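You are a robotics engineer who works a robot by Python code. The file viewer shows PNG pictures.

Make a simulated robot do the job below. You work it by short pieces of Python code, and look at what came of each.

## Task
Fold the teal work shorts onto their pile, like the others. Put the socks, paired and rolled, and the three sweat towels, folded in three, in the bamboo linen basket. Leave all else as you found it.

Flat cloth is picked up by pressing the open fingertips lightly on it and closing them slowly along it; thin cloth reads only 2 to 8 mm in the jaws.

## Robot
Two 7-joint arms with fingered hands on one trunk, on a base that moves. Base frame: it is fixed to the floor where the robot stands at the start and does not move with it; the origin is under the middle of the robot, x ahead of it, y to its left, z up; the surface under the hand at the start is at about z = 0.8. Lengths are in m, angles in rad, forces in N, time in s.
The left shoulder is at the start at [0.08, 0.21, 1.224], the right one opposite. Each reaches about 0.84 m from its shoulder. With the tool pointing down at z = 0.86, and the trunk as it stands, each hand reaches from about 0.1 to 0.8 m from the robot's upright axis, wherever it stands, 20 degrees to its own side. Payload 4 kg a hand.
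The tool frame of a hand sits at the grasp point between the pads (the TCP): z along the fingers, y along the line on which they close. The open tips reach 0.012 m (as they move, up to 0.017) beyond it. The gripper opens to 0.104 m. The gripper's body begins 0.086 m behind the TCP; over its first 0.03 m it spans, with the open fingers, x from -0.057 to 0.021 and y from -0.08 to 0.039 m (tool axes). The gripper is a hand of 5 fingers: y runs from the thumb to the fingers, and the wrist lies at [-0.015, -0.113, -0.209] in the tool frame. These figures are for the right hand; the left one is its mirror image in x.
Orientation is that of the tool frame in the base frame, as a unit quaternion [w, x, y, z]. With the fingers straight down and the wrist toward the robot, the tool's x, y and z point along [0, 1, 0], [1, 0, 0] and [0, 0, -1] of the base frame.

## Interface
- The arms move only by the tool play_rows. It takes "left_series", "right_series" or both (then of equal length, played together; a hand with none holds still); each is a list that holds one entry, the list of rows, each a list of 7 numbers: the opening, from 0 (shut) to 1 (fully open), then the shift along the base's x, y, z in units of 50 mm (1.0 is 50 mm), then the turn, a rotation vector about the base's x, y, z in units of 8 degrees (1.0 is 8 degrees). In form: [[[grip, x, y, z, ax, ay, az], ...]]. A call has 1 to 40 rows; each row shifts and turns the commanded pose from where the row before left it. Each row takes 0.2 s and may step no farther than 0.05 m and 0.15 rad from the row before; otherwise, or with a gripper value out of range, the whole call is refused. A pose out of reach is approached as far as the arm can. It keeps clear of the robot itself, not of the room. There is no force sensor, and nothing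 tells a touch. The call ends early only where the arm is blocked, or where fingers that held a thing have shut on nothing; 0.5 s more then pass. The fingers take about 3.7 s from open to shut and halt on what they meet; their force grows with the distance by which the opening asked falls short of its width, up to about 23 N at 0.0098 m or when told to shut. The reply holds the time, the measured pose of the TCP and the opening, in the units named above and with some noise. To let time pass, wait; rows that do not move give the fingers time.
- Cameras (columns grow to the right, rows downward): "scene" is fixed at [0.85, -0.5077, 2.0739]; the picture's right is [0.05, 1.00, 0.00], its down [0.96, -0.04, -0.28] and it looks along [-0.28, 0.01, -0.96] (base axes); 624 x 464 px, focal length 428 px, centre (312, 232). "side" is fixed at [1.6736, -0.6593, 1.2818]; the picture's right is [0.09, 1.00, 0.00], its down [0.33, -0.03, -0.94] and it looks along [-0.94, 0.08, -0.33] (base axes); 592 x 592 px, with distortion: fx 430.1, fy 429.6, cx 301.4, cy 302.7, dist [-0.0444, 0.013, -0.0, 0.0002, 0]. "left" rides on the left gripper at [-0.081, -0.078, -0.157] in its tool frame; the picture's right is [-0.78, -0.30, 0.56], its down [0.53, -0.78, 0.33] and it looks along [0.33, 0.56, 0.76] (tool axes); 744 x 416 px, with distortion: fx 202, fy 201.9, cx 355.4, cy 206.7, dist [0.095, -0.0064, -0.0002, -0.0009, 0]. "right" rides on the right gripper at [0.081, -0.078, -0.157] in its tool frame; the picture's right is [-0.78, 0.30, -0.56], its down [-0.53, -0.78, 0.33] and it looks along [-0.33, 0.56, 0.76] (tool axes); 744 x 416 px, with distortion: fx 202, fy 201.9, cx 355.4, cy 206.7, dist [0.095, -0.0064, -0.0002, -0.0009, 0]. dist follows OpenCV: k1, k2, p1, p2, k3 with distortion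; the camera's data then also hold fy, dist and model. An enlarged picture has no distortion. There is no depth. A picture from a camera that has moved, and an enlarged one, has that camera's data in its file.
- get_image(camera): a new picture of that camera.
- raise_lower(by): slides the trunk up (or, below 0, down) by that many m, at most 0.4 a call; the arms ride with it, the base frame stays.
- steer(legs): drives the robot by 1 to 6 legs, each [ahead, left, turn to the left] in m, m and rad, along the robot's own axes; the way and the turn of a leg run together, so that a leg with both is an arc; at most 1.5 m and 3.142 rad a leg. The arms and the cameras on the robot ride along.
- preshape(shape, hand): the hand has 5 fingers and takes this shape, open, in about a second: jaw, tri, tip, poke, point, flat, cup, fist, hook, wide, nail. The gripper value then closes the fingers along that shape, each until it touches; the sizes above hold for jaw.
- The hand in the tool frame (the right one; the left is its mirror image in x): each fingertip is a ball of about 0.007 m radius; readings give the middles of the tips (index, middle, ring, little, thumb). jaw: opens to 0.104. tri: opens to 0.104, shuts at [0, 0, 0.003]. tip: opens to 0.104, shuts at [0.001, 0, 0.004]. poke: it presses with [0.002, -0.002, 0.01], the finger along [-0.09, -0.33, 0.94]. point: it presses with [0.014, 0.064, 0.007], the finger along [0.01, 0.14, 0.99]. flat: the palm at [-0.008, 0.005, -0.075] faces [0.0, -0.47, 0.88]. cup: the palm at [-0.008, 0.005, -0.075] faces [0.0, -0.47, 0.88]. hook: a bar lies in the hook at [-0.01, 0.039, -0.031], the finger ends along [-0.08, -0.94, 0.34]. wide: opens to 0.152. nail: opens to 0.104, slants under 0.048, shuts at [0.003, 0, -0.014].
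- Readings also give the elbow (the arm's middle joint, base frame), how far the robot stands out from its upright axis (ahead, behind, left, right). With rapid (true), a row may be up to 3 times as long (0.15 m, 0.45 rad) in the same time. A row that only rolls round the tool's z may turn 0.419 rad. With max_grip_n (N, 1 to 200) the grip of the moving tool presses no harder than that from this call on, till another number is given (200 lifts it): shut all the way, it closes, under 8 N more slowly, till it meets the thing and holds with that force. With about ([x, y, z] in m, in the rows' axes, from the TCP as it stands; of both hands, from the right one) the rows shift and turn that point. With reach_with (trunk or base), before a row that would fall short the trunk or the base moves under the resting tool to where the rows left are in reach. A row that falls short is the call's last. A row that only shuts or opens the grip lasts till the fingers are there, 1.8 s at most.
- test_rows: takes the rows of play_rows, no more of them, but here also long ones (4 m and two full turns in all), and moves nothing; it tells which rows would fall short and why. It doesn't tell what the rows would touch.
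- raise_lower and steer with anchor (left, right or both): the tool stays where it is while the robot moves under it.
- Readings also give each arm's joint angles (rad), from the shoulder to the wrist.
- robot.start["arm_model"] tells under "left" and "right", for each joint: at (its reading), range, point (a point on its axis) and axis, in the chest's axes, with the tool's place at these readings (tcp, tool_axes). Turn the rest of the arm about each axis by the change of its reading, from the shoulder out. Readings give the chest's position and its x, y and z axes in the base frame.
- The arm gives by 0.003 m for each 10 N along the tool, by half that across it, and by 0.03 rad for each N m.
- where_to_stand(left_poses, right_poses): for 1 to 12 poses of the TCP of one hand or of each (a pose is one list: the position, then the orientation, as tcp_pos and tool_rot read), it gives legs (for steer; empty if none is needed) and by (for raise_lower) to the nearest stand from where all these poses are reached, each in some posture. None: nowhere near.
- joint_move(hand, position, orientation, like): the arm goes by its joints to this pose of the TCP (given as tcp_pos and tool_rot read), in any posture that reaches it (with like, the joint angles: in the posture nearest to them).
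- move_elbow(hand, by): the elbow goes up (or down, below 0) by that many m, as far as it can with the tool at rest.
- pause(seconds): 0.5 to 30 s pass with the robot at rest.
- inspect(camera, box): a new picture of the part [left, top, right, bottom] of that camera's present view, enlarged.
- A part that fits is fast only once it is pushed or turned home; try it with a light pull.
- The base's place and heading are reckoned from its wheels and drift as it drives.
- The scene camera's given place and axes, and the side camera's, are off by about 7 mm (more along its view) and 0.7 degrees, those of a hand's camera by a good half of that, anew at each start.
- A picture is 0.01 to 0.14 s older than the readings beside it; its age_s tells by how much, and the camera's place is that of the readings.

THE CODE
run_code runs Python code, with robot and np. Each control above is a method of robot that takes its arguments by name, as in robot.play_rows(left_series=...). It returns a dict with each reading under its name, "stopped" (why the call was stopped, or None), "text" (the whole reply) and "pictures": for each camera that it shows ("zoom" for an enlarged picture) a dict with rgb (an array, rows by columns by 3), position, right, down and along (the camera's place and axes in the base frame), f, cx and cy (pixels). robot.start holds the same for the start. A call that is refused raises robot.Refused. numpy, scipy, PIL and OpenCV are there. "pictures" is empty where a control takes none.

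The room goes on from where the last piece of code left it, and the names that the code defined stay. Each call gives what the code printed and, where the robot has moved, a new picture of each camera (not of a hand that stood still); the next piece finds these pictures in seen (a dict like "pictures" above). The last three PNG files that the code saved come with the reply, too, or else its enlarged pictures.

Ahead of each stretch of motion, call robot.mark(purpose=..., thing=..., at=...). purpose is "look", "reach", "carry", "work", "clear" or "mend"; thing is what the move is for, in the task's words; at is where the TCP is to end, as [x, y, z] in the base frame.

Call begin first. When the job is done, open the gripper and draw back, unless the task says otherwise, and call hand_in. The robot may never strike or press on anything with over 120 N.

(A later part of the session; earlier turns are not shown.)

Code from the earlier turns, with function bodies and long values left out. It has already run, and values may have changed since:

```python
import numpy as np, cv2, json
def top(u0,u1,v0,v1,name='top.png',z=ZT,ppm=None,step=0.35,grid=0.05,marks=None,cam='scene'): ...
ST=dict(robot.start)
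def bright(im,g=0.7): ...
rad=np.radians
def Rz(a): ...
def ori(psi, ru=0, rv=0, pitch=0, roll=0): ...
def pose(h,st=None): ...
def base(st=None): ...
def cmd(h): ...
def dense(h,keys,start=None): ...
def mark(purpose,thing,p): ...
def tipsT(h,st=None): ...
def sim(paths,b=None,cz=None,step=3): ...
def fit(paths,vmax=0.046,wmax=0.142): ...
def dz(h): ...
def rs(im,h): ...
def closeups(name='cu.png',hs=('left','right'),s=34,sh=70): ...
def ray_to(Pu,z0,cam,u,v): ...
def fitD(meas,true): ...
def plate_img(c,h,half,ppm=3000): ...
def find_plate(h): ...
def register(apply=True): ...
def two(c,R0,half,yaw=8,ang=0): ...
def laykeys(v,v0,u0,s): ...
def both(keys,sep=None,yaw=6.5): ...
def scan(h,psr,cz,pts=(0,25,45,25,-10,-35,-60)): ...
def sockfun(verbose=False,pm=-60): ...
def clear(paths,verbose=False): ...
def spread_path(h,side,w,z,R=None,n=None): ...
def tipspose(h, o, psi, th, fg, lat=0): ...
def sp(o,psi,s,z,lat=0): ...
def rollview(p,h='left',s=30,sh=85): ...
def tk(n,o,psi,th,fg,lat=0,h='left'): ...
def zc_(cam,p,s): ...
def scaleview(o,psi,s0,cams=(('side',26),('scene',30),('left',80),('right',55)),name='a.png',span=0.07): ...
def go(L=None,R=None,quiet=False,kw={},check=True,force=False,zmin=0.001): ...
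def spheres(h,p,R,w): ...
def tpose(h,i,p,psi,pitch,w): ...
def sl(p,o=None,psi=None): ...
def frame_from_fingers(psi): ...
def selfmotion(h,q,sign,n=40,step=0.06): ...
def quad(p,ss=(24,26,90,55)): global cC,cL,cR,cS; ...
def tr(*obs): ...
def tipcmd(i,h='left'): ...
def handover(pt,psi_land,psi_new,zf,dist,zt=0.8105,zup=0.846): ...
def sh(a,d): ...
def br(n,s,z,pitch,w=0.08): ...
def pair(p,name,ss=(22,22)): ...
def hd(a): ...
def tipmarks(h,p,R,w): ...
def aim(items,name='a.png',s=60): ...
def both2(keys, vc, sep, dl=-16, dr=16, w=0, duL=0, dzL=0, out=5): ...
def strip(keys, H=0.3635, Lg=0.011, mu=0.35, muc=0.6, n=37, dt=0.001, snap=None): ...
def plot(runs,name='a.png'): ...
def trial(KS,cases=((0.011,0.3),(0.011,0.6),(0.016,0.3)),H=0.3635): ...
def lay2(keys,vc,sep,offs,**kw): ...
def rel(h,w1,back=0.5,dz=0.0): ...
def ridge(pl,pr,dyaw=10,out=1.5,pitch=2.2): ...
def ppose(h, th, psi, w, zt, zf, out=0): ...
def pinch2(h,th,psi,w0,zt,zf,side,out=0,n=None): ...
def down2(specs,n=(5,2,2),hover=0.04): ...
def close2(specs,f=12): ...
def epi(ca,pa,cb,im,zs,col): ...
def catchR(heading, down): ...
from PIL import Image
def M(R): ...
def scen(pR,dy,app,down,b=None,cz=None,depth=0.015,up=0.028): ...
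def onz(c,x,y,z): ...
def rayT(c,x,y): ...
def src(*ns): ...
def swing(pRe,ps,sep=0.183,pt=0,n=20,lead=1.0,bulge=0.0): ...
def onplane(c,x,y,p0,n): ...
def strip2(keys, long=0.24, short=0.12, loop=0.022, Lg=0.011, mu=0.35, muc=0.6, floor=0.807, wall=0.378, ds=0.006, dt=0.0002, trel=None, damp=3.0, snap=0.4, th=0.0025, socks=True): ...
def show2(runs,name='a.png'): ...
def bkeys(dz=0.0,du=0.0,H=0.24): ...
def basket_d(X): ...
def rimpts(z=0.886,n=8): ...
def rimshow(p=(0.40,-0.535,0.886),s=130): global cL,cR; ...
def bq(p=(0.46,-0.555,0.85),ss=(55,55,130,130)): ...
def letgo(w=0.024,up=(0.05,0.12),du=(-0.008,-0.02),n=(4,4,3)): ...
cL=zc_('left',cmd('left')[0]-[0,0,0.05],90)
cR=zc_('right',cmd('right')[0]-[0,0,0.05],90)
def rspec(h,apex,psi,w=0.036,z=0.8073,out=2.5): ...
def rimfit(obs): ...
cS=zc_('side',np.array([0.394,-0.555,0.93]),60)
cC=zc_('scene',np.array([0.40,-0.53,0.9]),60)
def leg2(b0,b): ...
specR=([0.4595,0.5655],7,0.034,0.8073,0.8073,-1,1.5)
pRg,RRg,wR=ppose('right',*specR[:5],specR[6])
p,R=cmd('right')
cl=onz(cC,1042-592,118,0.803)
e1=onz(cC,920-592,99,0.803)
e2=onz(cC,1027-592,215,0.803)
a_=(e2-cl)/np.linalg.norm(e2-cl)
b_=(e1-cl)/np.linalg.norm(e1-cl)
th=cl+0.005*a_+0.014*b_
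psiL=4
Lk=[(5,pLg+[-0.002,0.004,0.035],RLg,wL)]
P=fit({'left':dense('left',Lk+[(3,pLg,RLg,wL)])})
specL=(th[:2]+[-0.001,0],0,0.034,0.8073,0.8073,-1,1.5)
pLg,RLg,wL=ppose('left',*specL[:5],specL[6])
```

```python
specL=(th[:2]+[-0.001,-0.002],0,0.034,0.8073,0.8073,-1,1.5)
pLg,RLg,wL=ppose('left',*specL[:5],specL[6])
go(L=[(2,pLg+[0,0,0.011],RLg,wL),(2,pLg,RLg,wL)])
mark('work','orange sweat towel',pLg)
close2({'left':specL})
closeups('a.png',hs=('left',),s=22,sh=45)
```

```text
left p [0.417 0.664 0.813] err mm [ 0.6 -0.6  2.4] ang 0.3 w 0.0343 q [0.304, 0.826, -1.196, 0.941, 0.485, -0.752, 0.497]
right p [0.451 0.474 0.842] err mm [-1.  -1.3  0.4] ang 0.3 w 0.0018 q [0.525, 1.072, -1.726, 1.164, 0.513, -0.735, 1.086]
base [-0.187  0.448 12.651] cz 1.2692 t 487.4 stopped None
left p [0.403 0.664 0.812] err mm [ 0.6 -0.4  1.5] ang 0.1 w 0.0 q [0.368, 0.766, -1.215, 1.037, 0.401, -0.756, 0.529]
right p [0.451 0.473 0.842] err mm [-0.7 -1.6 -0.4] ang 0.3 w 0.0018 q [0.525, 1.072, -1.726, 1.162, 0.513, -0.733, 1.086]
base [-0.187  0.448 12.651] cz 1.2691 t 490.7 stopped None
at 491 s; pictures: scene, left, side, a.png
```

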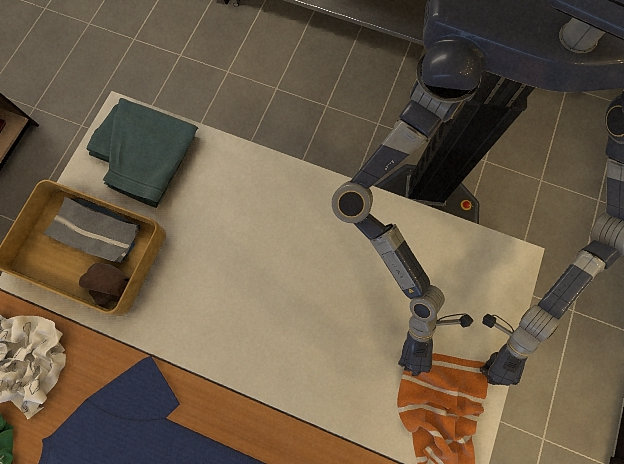

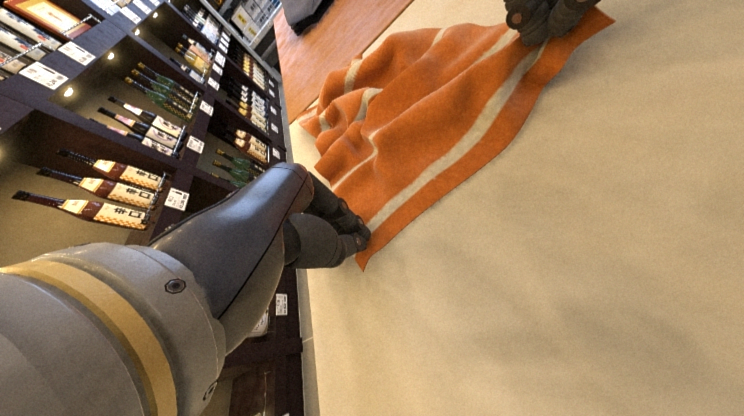

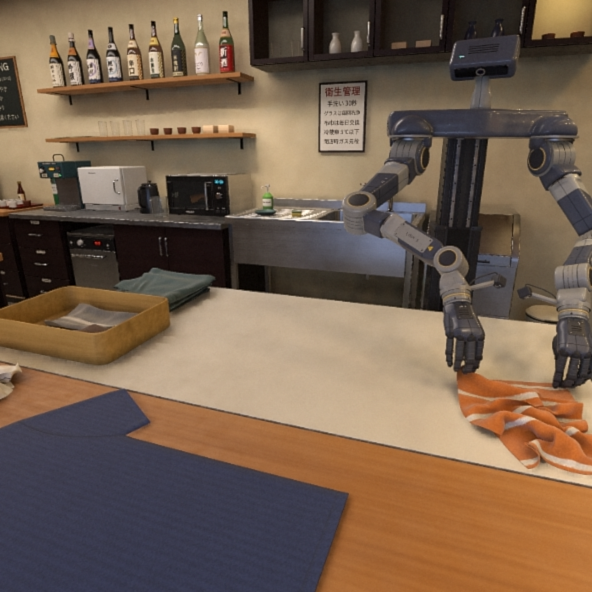

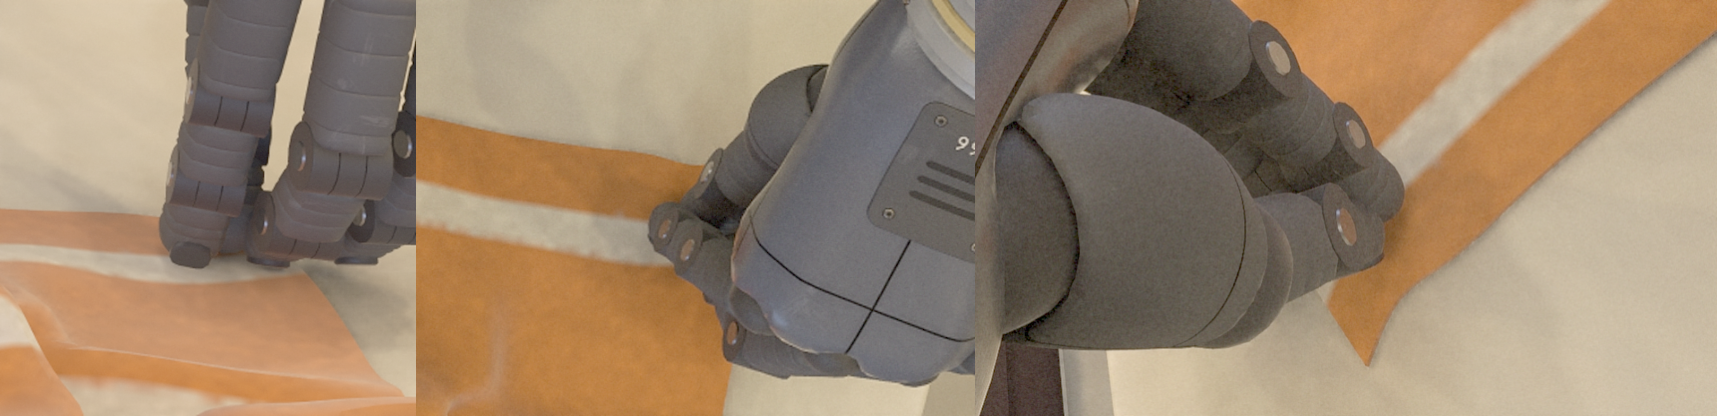

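```python
cL=zc_('left',cmd('left')[0],70);Image.fromarray(bright(cL['rgb'],.6)).resize((1488,832)).save('b.png')
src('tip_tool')
print(np.array([Rot_ for Rot_ in (pose('left')[1].T@(t_-pose('left')[0]) for t_ in tipsT('left'))]).round(4))
specL=([0.389,0.657],-3,0.038,0.8073,0.8066,0,-1.5)
pLg,RLg,wL=ppose('left',*specL[:5],specL[6]);p,R=cmd('left')
Lk=[(2,p+[0,0,0.012],R,0.004),(6,pLg+[0,0,0.014],RLg,wL)]
print(np.round(clear({'left':dense('left',Lk+[(2,pLg,RLg,wL)])+pinch2('left',*specL)})[0],3))
mark('mend','orange sweat towel',pLg)
go(L=Lk)
aim([('left',pLg,RLg,wL)],name='a.png',s=60)
```

```text
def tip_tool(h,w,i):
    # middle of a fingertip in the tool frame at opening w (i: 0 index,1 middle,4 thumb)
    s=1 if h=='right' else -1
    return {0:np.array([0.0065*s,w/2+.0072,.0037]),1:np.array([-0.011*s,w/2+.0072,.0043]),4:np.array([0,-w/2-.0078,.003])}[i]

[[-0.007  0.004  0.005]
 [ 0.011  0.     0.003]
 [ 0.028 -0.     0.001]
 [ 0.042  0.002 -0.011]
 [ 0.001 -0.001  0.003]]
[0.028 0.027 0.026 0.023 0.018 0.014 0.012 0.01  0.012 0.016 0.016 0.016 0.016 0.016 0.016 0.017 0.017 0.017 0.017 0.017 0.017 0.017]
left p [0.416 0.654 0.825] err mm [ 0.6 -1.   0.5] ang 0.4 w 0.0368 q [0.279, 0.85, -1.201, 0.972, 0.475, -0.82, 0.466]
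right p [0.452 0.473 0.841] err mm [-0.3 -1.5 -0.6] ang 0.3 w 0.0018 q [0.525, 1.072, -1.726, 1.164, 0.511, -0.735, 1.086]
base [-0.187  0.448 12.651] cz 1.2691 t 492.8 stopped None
at 493 s; pictures: scene, left, side, b.png, a.png
```

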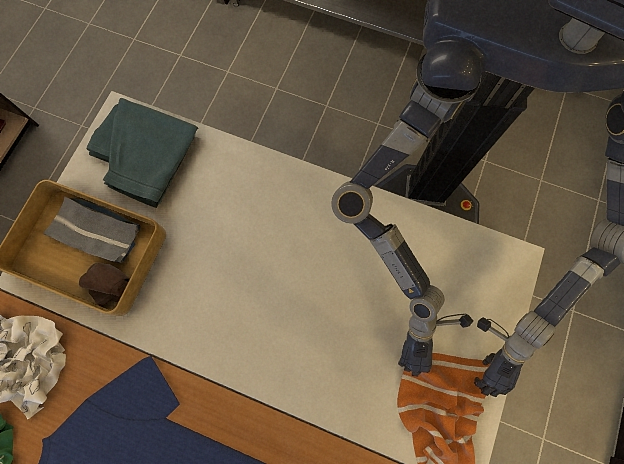

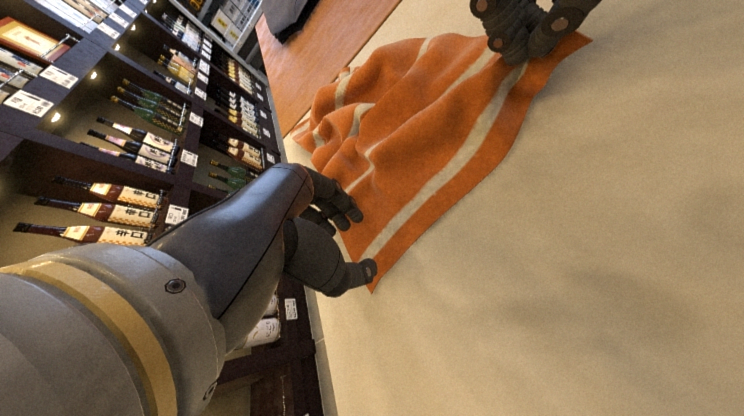

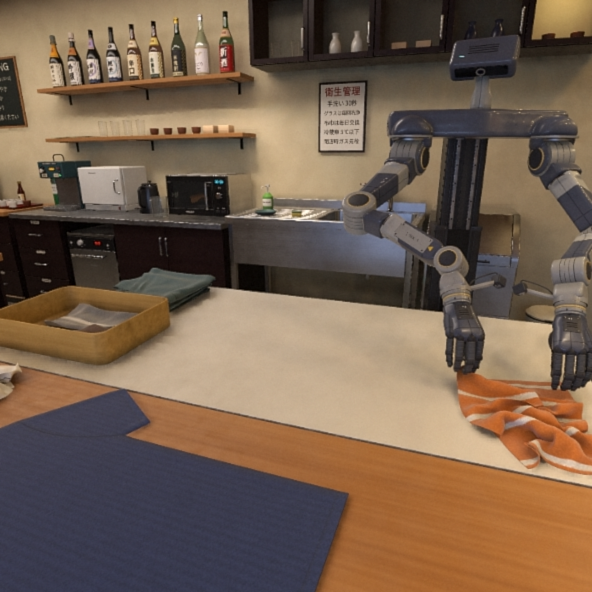

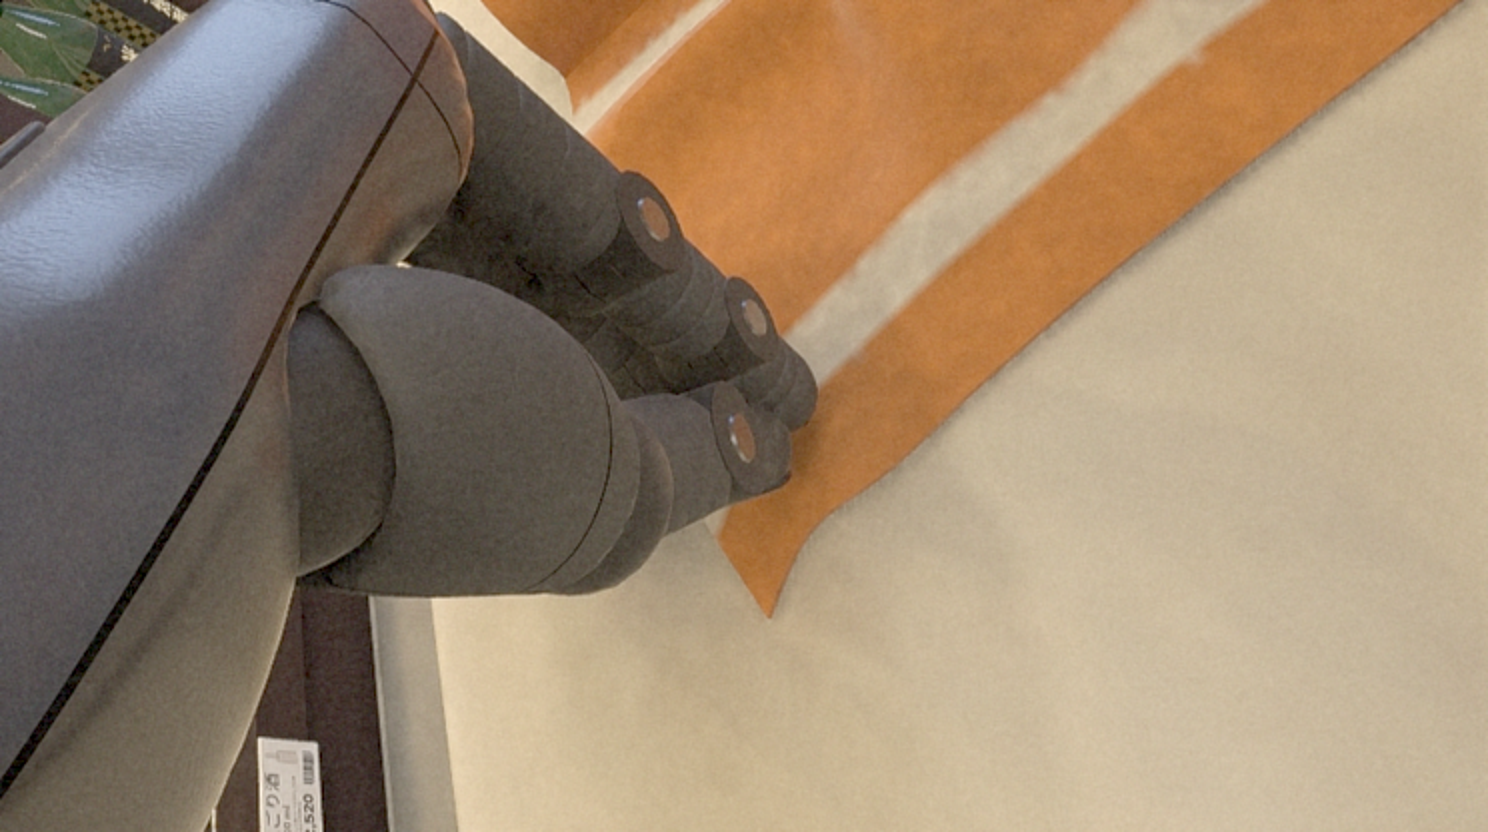

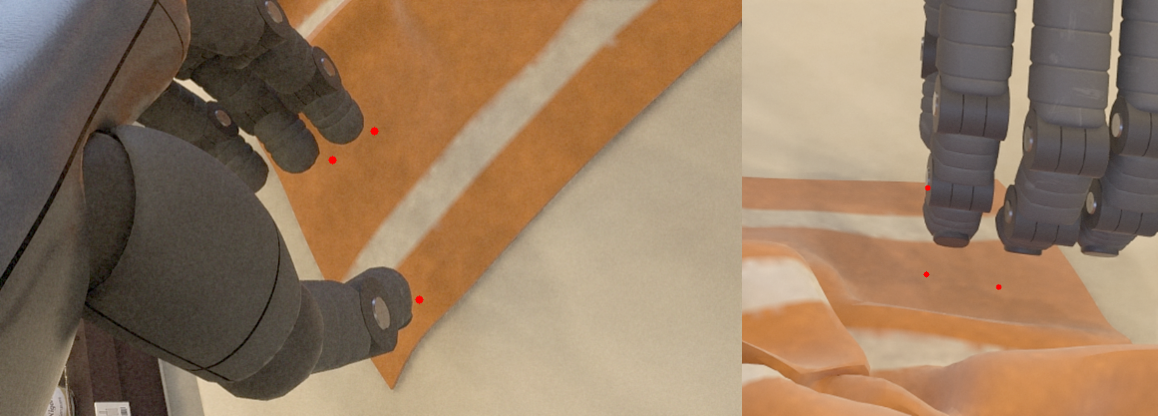

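```python
specL=([0.392,0.657],-3,0.038,0.8072,0.8066,0,-1.5)
pLg,RLg,wL=ppose('left',*specL[:5],specL[6])
go(L=[(3,pLg,RLg,wL)])
print(tipsT('left').round(4))
close2({'left':specL})
closeups('a.png',hs=('left',),s=22,sh=45)
```

```text
left p [0.419 0.656 0.813] err mm [0.  0.1 2.4] ang 0.3 w 0.0377 q [0.262, 0.857, -1.222, 0.915, 0.492, -0.771, 0.471]
right p [0.451 0.473 0.842] err mm [-0.9 -1.8 -0. ] ang 0.3 w 0.0018 q [0.525, 1.072, -1.726, 1.164, 0.513, -0.735, 1.086]
base [-0.187  0.448 12.651] cz 1.269 t 493.8 stopped None
[[0.444 0.648 0.808]
 [0.446 0.666 0.81 ]
 [0.448 0.682 0.813]
 [0.45  0.697 0.827]
 [0.392 0.658 0.81 ]]
left p [0.419 0.655 0.812] err mm [ 0.4 -0.4  1.4] ang 0.2 w 0.0095 q [0.271, 0.845, -1.225, 0.927, 0.469, -0.754, 0.483]
right p [0.451 0.473 0.842] err mm [-0.7 -1.6 -0.5] ang 0.3 w 0.0018 q [0.525, 1.072, -1.726, 1.164, 0.513, -0.733, 1.086]
base [-0.187  0.448 12.651] cz 1.2689 t 496.7 stopped None
at 497 s; pictures: scene, left, side, a.png
```

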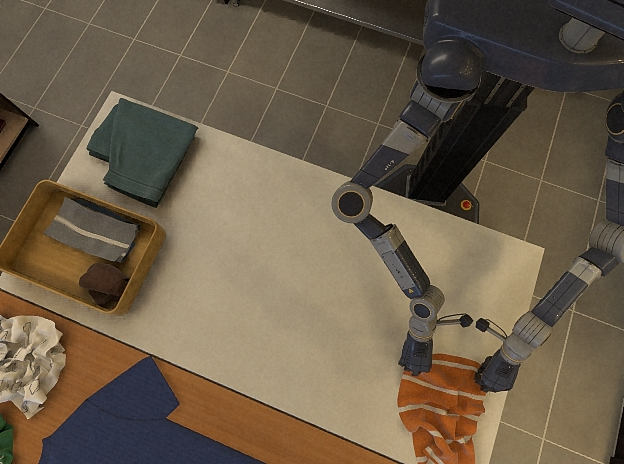

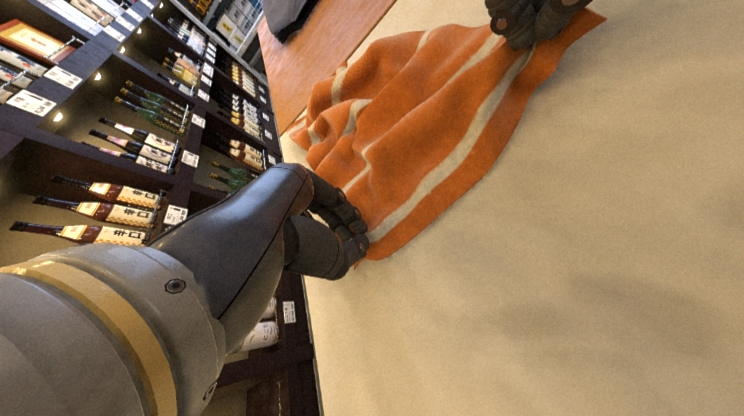

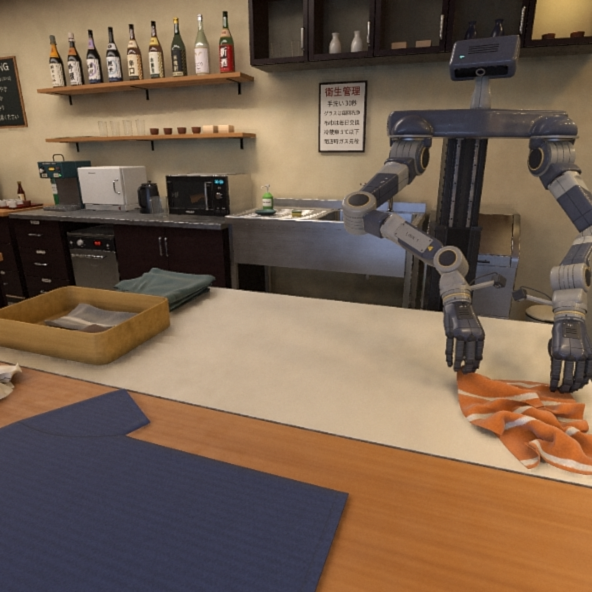

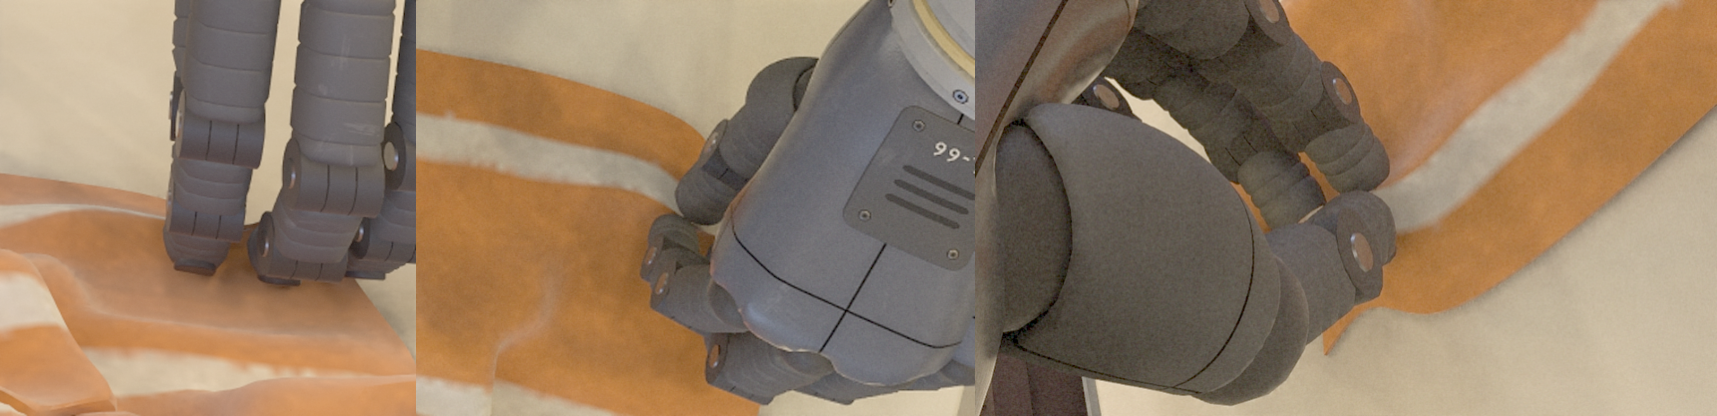

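```python
def inbase(K,b):
    Q=Rz(rad(b[2]));c=np.array([b[0],b[1],0]);return [(n,c+Q@np.array(p),Q@R,w) for n,p,R,w in K]
B0=base().copy()
L,R=both2([(4,0.655,0.90,8,None,0.195),(5,0.70,1.05,18,None,0.207),(6,0.755,1.215,25,None,0.214)],-0.03,0.21,dl=-11,dr=11,out=2)
L,R=inbase(L,B0),inbase(R,B0)
pl,Rl=cmd('left');pr,Rr=cmd('right')
L=[(2,pl+[0,0,0.008],Rl,0)]+L;R=[(2,pr+[0,0,0.002],Rr,0)]+R
print([k[1] for k in L],[k[1] for k in R])
P=fit({'left':dense('left',L),'right':dense('right',R)});print(clear(P)[0].round(3));sim(P,step=4)
mark('work','orange sweat towel',R[-1][1])
go(L=L,R=R)
robot.pause(seconds=1.0)
mid=(cmd('left')[0]+cmd('right')[0])/2
quad(mid-[0,0,0.17],ss=(125,60,150,150))
```

```text
[array([0.419, 0.656, 0.819]), array([0.438, 0.657, 0.9  ]), array([0.48 , 0.673, 1.05 ]), array([0.533, 0.688, 1.215])] [array([0.452, 0.475, 0.844]), array([0.48 , 0.467, 0.9  ]), array([0.526, 0.471, 1.05 ]), array([0.58 , 0.48 , 1.215])]
[0.016 0.014 0.015 0.019 0.025 0.029 0.031 0.033 0.036 0.039 0.041 0.043 0.044 0.045 0.046 0.047 0.048]
3 {'left': (0.0, 0.99, 3.0, 1.02, 1.07), 'right': (0.0, 0.95, 2.0, 1.15, 1.12), 'gap': 0.017}
7 {'left': (0.0, 1.07, 5.0, 1.2, 1.08), 'right': (0.0, 1.02, 1.0, 1.23, 1.15), 'gap': 0.031}
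11 {'left': (0.0, 0.98, 5.0, 1.21, 1.13), 'right': (0.0, 0.86, 1.0, 1.26, 1.19), 'gap': 0.041}
15 {'left': (0.0, 0.8, 1.0, 1.07, 1.2), 'right': (0.0, 0.69, 1.0, 1.11, 1.23), 'gap': 0.045}
16 {'left': (0.0, 0.74, 1.0, 1.0, 1.21), 'right': (0.0, 0.64, 1.0, 1.05, 1.25), 'gap': 0.046}
left p [0.533 0.688 1.215] err mm [ 0.1 -1.   0.3] ang 0.3 w 0.0092 q [0.222, 1.445, -0.932, 1.026, 0.602, -1.047, 0.443]
right p [0.58  0.479 1.216] err mm [-0.  -1.   0.5] ang 0.1 w 0.0008 q [0.497, 1.726, -1.466, 1.08, 1.096, -0.78, 0.581]
base [-0.187  0.448 12.651] cz 1.2684 t 500.6 stopped None
at 504 s; pictures: scene, right, left, side, a.png, b.png
```

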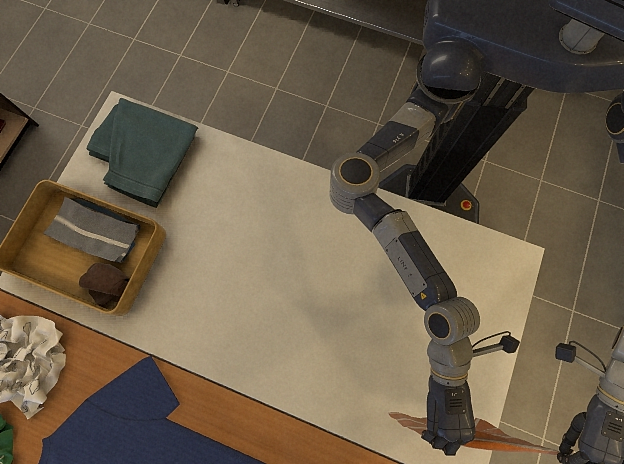

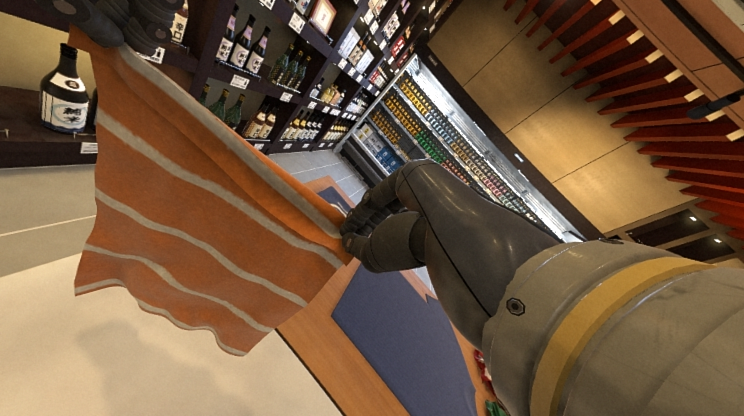

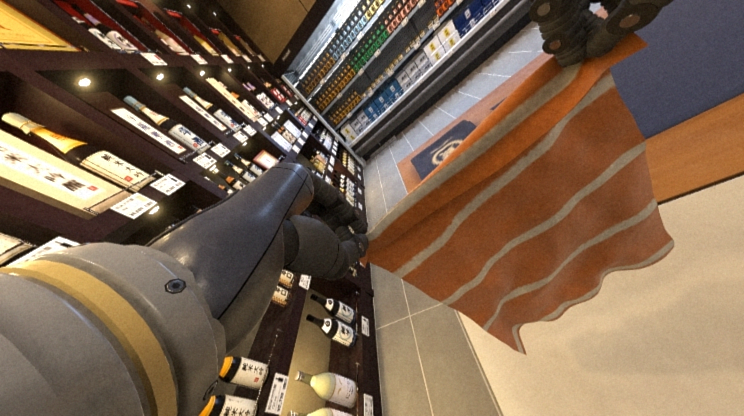

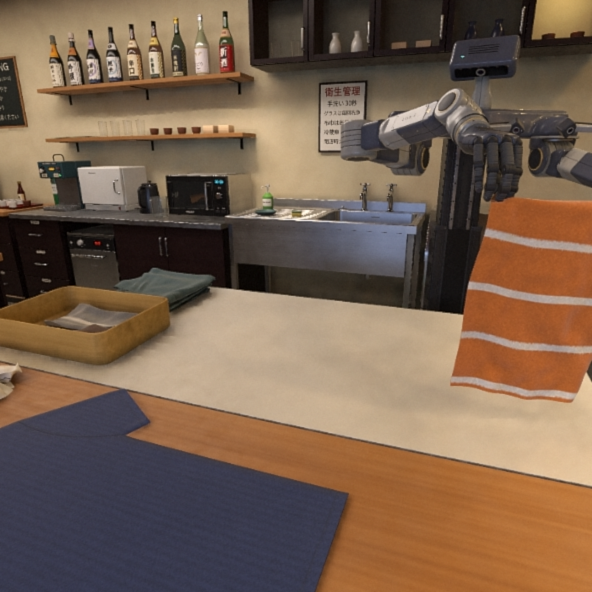

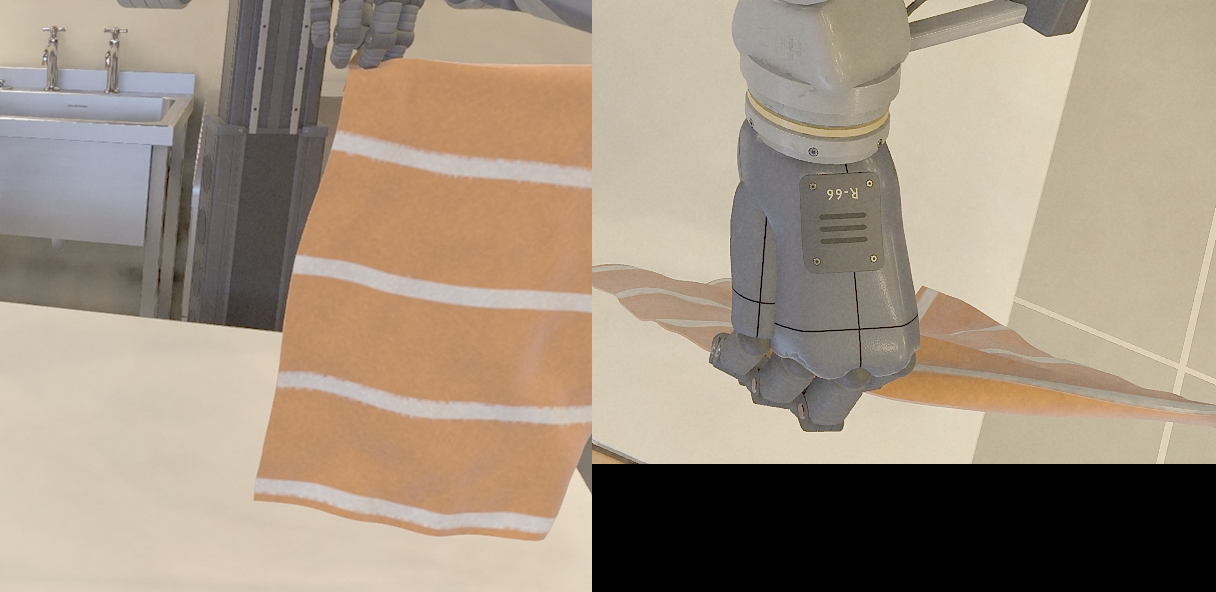

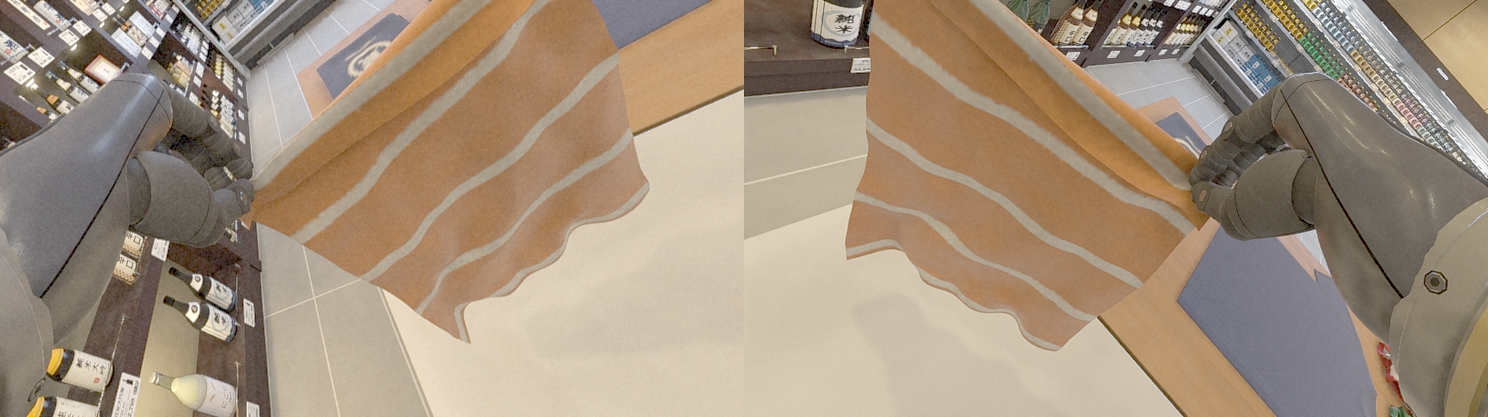

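```python
nrm=hd(B0[2]);p0=mid+0.008*nrm;Qb=Rz(rad(B0[2]))
toB=lambda p:Qb.T@(np.array(p)-[B0[0],B0[1],0])
for nm,(x,y) in dict(top=(349,66),s2R=(334,141),s2m=(590,179),s3R=(295,264),s3m=(590,303),s4R=(277,380),s4m=(590,414),BR=(254,499),BL=(545,539)).items():
    print(nm,toB(onplane(cS,x,y,p0,nrm)))
print('s2L',toB(tr((cL,296,238),(cR,870-744,22))[0]),'s3L',toB(tr((cL,362,280),(cR,866-744,128))[0]),'s4L',toB(tr((cL,418,311),(cR,855-744,196))[0]),'BL',toB(tr((cL,470,343),(cR,846-744,260))[0]))
print('s3R',toB(tr((cL,619,62),(cR,1140-744,282))[0]),'s4R',toB(tr((cL,632,133),(cR,1094-744,318))[0]))
print(toB(cmd('left')[0]),toB(cmd('right')[0]))
```

```text
top [ 0.763 -0.155  1.211]
s2R [ 0.763 -0.158  1.159]
s2m [0.763 0.017 1.136]
s3R [ 0.763 -0.173  1.067]
s3m [0.763 0.036 1.045]
s4R [ 0.763 -0.175  0.973]
s4m [0.763 0.055 0.958]
BR [ 0.763 -0.18   0.868]
BL [0.763 0.045 0.848]
s2L [0.762 0.082 1.138] s3L [0.771 0.078 1.029] s4L [0.758 0.061 0.956] BL [0.752 0.048 0.849]
s3R [ 0.774 -0.178  1.069] s4R [ 0.776 -0.183  0.973]
[0.755 0.077 1.215] [ 0.755 -0.137  1.215]
at 504 s; pictures: none, as the robot has not moved
```

```python
ks=[(2,0.752,1.175,23),(2,0.718,1.137,20),(4,0.615,1.04,17),(4,0.51,0.94,13),(3,0.435,0.872,9),(3,0.385,0.832,5),(2,0.381,0.818,3)]
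offs=[(0,0.016),(-0.001,0.02),(-0.003,0.02),(-0.004,0.019),(-0.009,0.015),(-0.017,0.004),(-0.02,0)]
L,R=lay2(ks,-0.02,0.213,offs,dl=-11,dr=11,out=2);L,R=inbase(L,B0),inbase(R,B0)
P=fit({'left':dense('left',L),'right':dense('right',R)});print([x.min() for x in clear(P)]);sim(P,step=5)
mark('work','orange sweat towel',R[-1][1])
go(L=L,R=R)
quad(np.array([0.32,0.54,0.81]),ss=(90,75,170,170))
```

```text
[np.float64(0.047585638602327694), np.float64(0.021868286828481298), np.float64(0.6924986566307062)]
4 {'left': (0.0, 0.85, 5.0, 1.3, 1.16), 'right': (0.0, 0.7, 1.0, 1.32, 1.23), 'gap': 0.047}
9 {'left': (0.0, 0.77, 5.0, 1.79, 1.06), 'right': (0.0, 0.78, 3.0, 1.79, 1.13), 'gap': 0.047}
14 {'left': (0.0, 0.54, 2.0, 1.98, 1.0), 'right': (0.0, 0.48, 2.0, 1.95, 1.06), 'gap': 0.046}
19 {'left': (0.0, 0.22, 2.0, 1.93, 1.05), 'right': (0.0, 0.24, 2.0, 1.92, 1.08), 'gap': 0.047}
left p [0.146 0.611 0.818] err mm [-0.7 -1.  -0.3] ang 0.4 w 0.0091 q [1.433, 0.579, -2.403, 1.934, -0.197, -1.03, 1.028]
right p [0.212 0.407 0.818] err mm [-0.4 -0.8  0.2] ang 0.3 w 0.0008 q [1.18, 0.942, -2.353, 1.93, -0.077, -0.925, 1.361]
base [-0.187  0.448 12.651] cz 1.2684 t 508.0 stopped None
at 508 s; pictures: scene, right, left, side, a.png, b.png
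```

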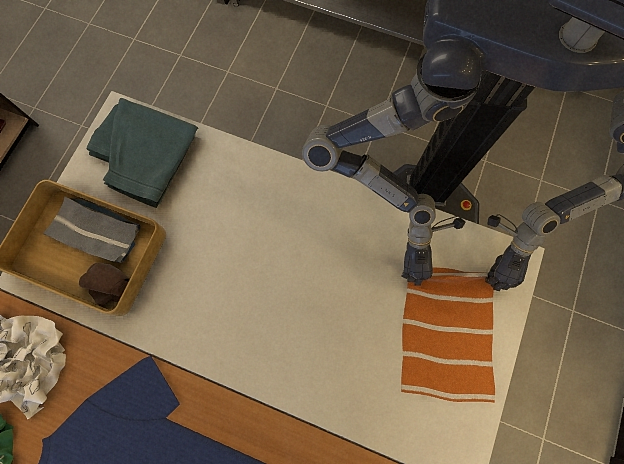

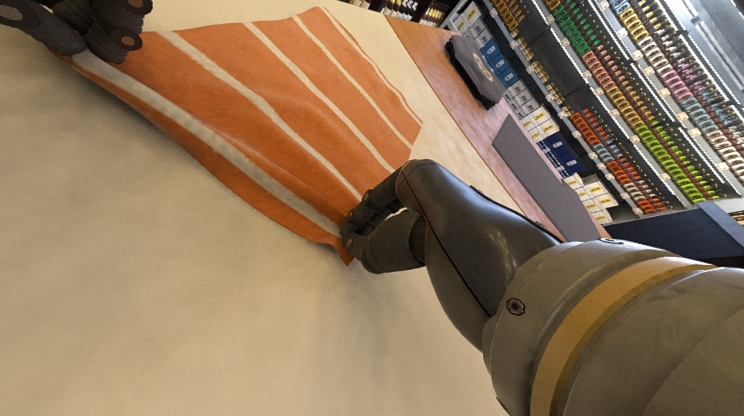

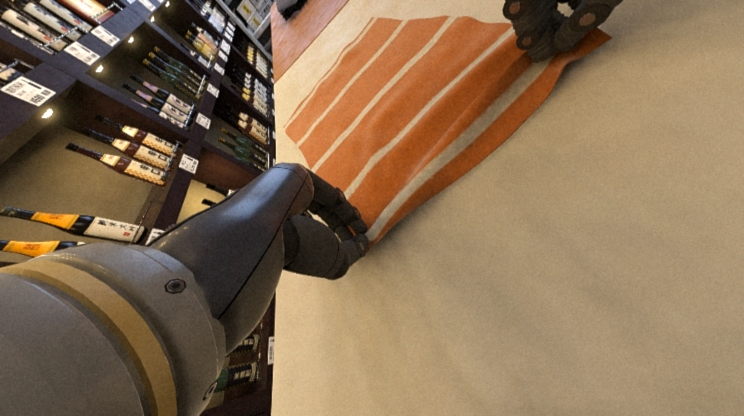

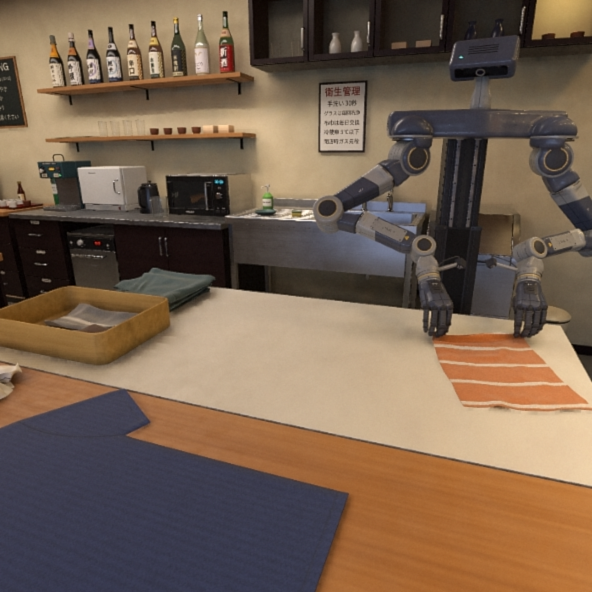

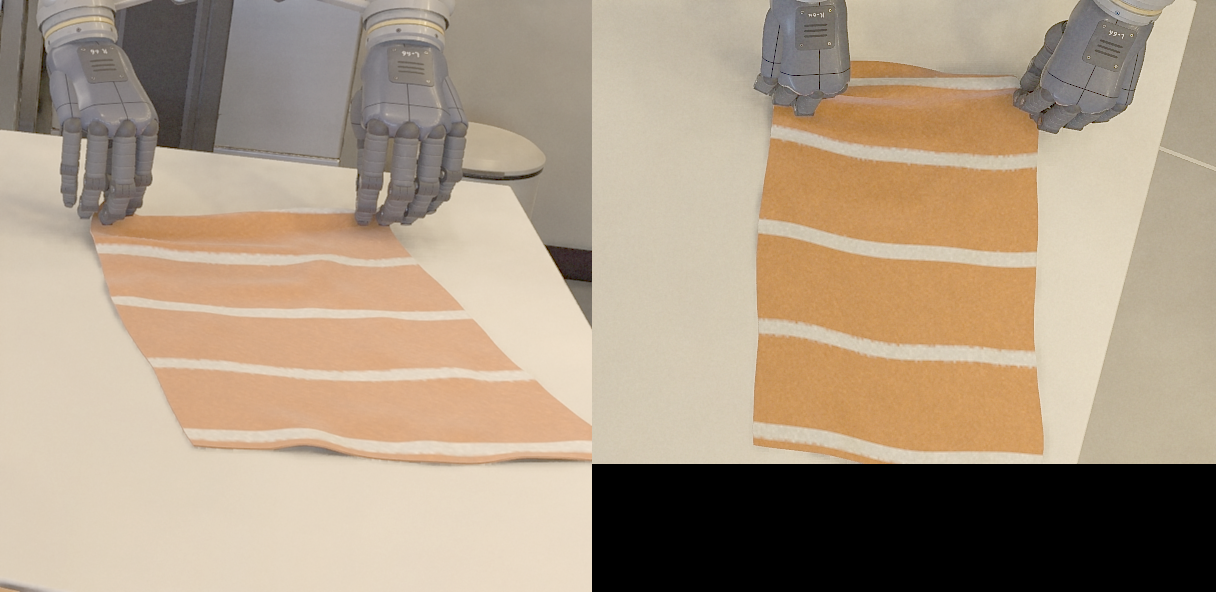

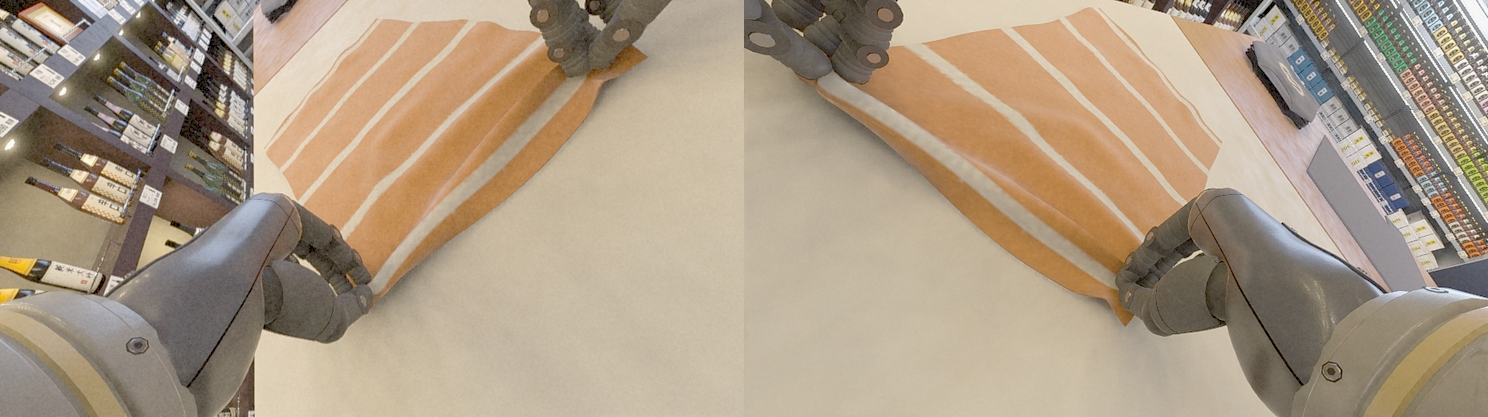

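```python
s2R=onz(cC,771-592,131,0.805);s2L=onz(cC,1036-592,160,0.805);print(s2R,s2L,toB(s2R),toB(s2L))
ps=np.degrees(np.arctan2(-(s2L-s2R)[0],(s2L-s2R)[1]));print(ps,np.linalg.norm(s2L-s2R))
K={}
for h,s2_,sg in (('left',s2L,-1),('right',s2R,1)):
    p,R=cmd(h);p1=rel(h,0.034,0.6)-0.002*hd(ps)
    q=s2_+0.018*hd(ps)+sg*0.028*hd(ps+90);q[2]=0.855
    K[h]=[(5,p1,R,0.034),(3,p1+[0,0,0.036],R,0.036),(4,q,Rz(rad(ps))@ori(11*sg,ru=0,pitch=2),0.038)]
P=fit({h:dense(h,K[h]) for h in K});print(clear(P)[0].round(3))
mark('clear','orange sweat towel',K['right'][-1][1])
go(L=K['left'],R=K['right'])
top(0.08,0.60,0.32,0.75,name='a.png',z=0.803,grid=0.02)
cL=zc_('left',cmd('left')[0]-[0,0,0.05],90);cR=zc_('right',cmd('right')[0]-[0,0,0.05],90)
Image.fromarray(np.hstack([bright(cL['rgb'],.6),bright(cR['rgb'],.6)])).save('b.png')
```

```text
[0.276 0.396 0.805] [0.21  0.639 0.805] [ 0.441 -0.152  0.805] [0.429 0.099 0.805]
15.35977523485096 0.2516042497637551
[0.051 0.052 0.054 0.054 0.055 0.055 0.055 0.055 0.052 0.044 0.033 0.02 ]
left p [0.235 0.616 0.855] err mm [ 0.5 -0.5 -0.4] ang 0.2 w 0.0377 q [0.948, 0.325, -1.618, 1.789, -0.059, -1.197, 0.628]
right p [0.286 0.427 0.854] err mm [-0.3 -0.7 -0.6] ang 0.3 w 0.036 q [0.934, 1.087, -2.068, 1.819, 0.291, -0.906, 1.196]
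base [-0.187  0.448 12.651] cz 1.2688 t 512.2 stopped None
at 512 s; pictures: scene, right, left, side, a.png, b.png
```

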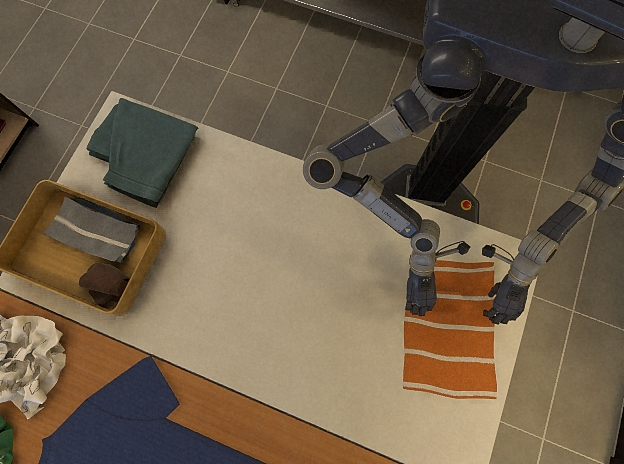

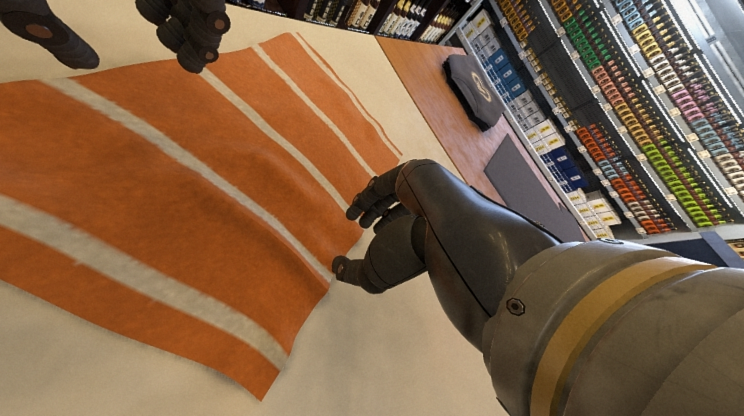

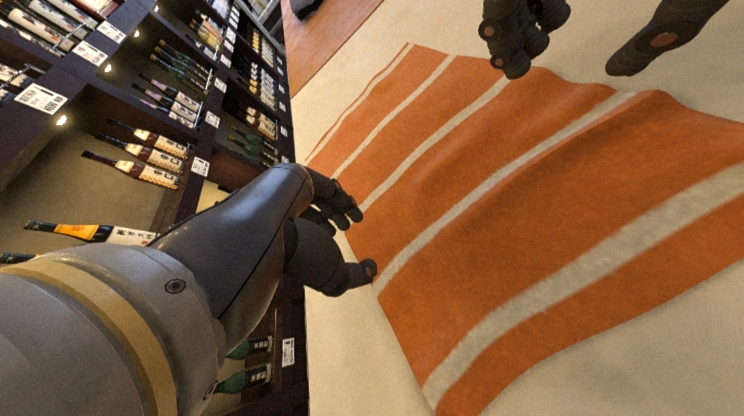

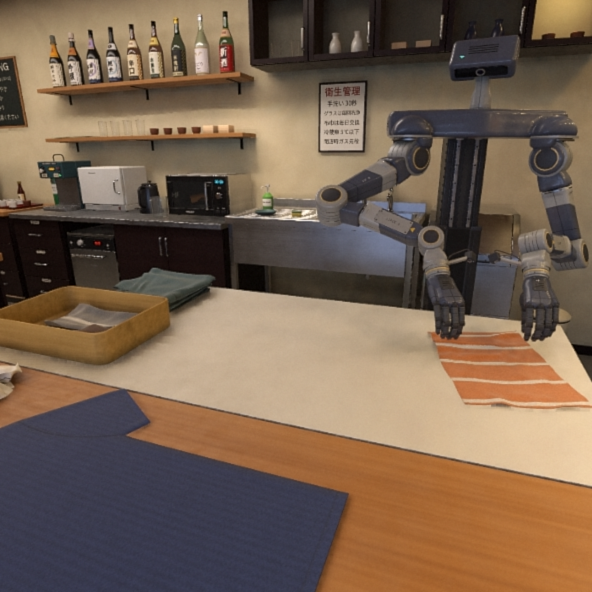

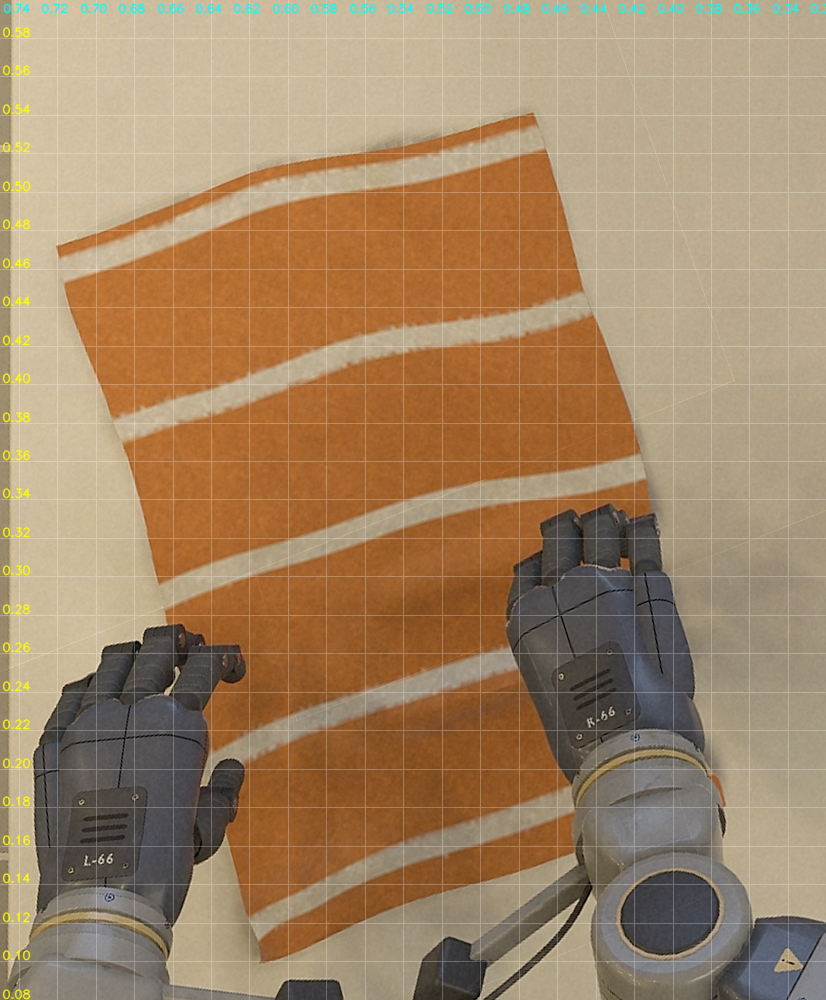

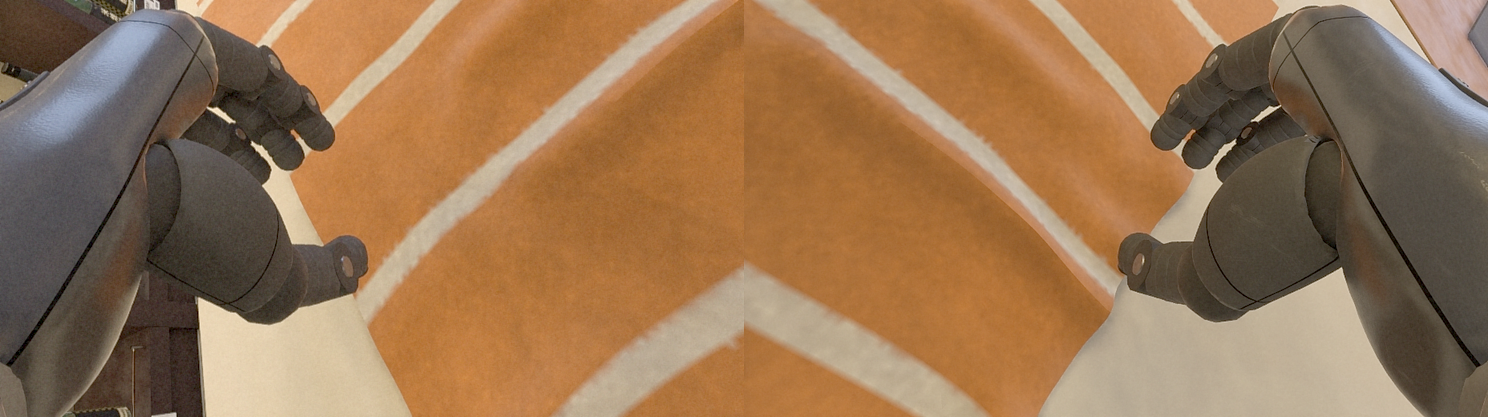

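```python
cL2=zc_('left',s2R+[0,0.02,0],45);cS=zc_('side',s2R+[0,0.03,0.005],24)
Image.fromarray(np.hstack([rs(bright(cL2['rgb'],.6),592),bright(cS['rgb'],.6)])).save('b.png')
Qp=Rz(rad(ps));toP=lambda p:(Qp.T@(np.array(p)-s2R*[1,1,0])).round(4)
print('L s2',[toP(onz(cL,x,y,0.804)) for x,y in ((364,305),(400,262),(440,220))],'edge',toP(onz(cL,292,175,0.804)),'s3',toP(onz(cL,335,112,0.804)))
for z in (0.804,0.81): print('R s2',[toP(onz(cR,x-744,y,z)) for x,y in ((1117,287),(1075,245),(1010,183))],'edge',toP(onz(cR,1193-744,180,z)),'s3',toP(onz(cR,1148-744,122,z)))
print('scene s2',toP([0.256,0.49,0.8]),toP([0.208,0.635,0.8]),'s3',toP([0.357,0.416,0.8]),toP([0.29,0.666,0.8]),'end',toP([0.541,0.473,0.8]),toP([0.472,0.72,0.8]))
```

```text
L s2 [array([-0.011,  0.254,  0.804]), array([-0.006,  0.229,  0.804]), array([-0.002,  0.203,  0.804])] edge [0.071 0.256 0.804] s3 [0.083 0.214 0.804]
R s2 [array([-0.005,  0.004,  0.804]), array([-0.003,  0.032,  0.804]), array([0.001, 0.071, 0.804])] edge [ 0.068 -0.004  0.804] s3 [0.076 0.036 0.804]
R s2 [array([-0.008,  0.007,  0.81 ]), array([-0.005,  0.033,  0.81 ]), array([-0.002,  0.072,  0.81 ])] edge [ 0.064 -0.001  0.81 ] s3 [0.072 0.038 0.81 ]
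scene s2 [0.005 0.096 0.8  ] [-0.003  0.248  0.8  ] s3 [ 0.083 -0.002  0.8  ] [0.085 0.257 0.8  ] end [0.275 0.004 0.8  ] [0.274 0.261 0.8  ]
at 512 s; pictures: b.png
```

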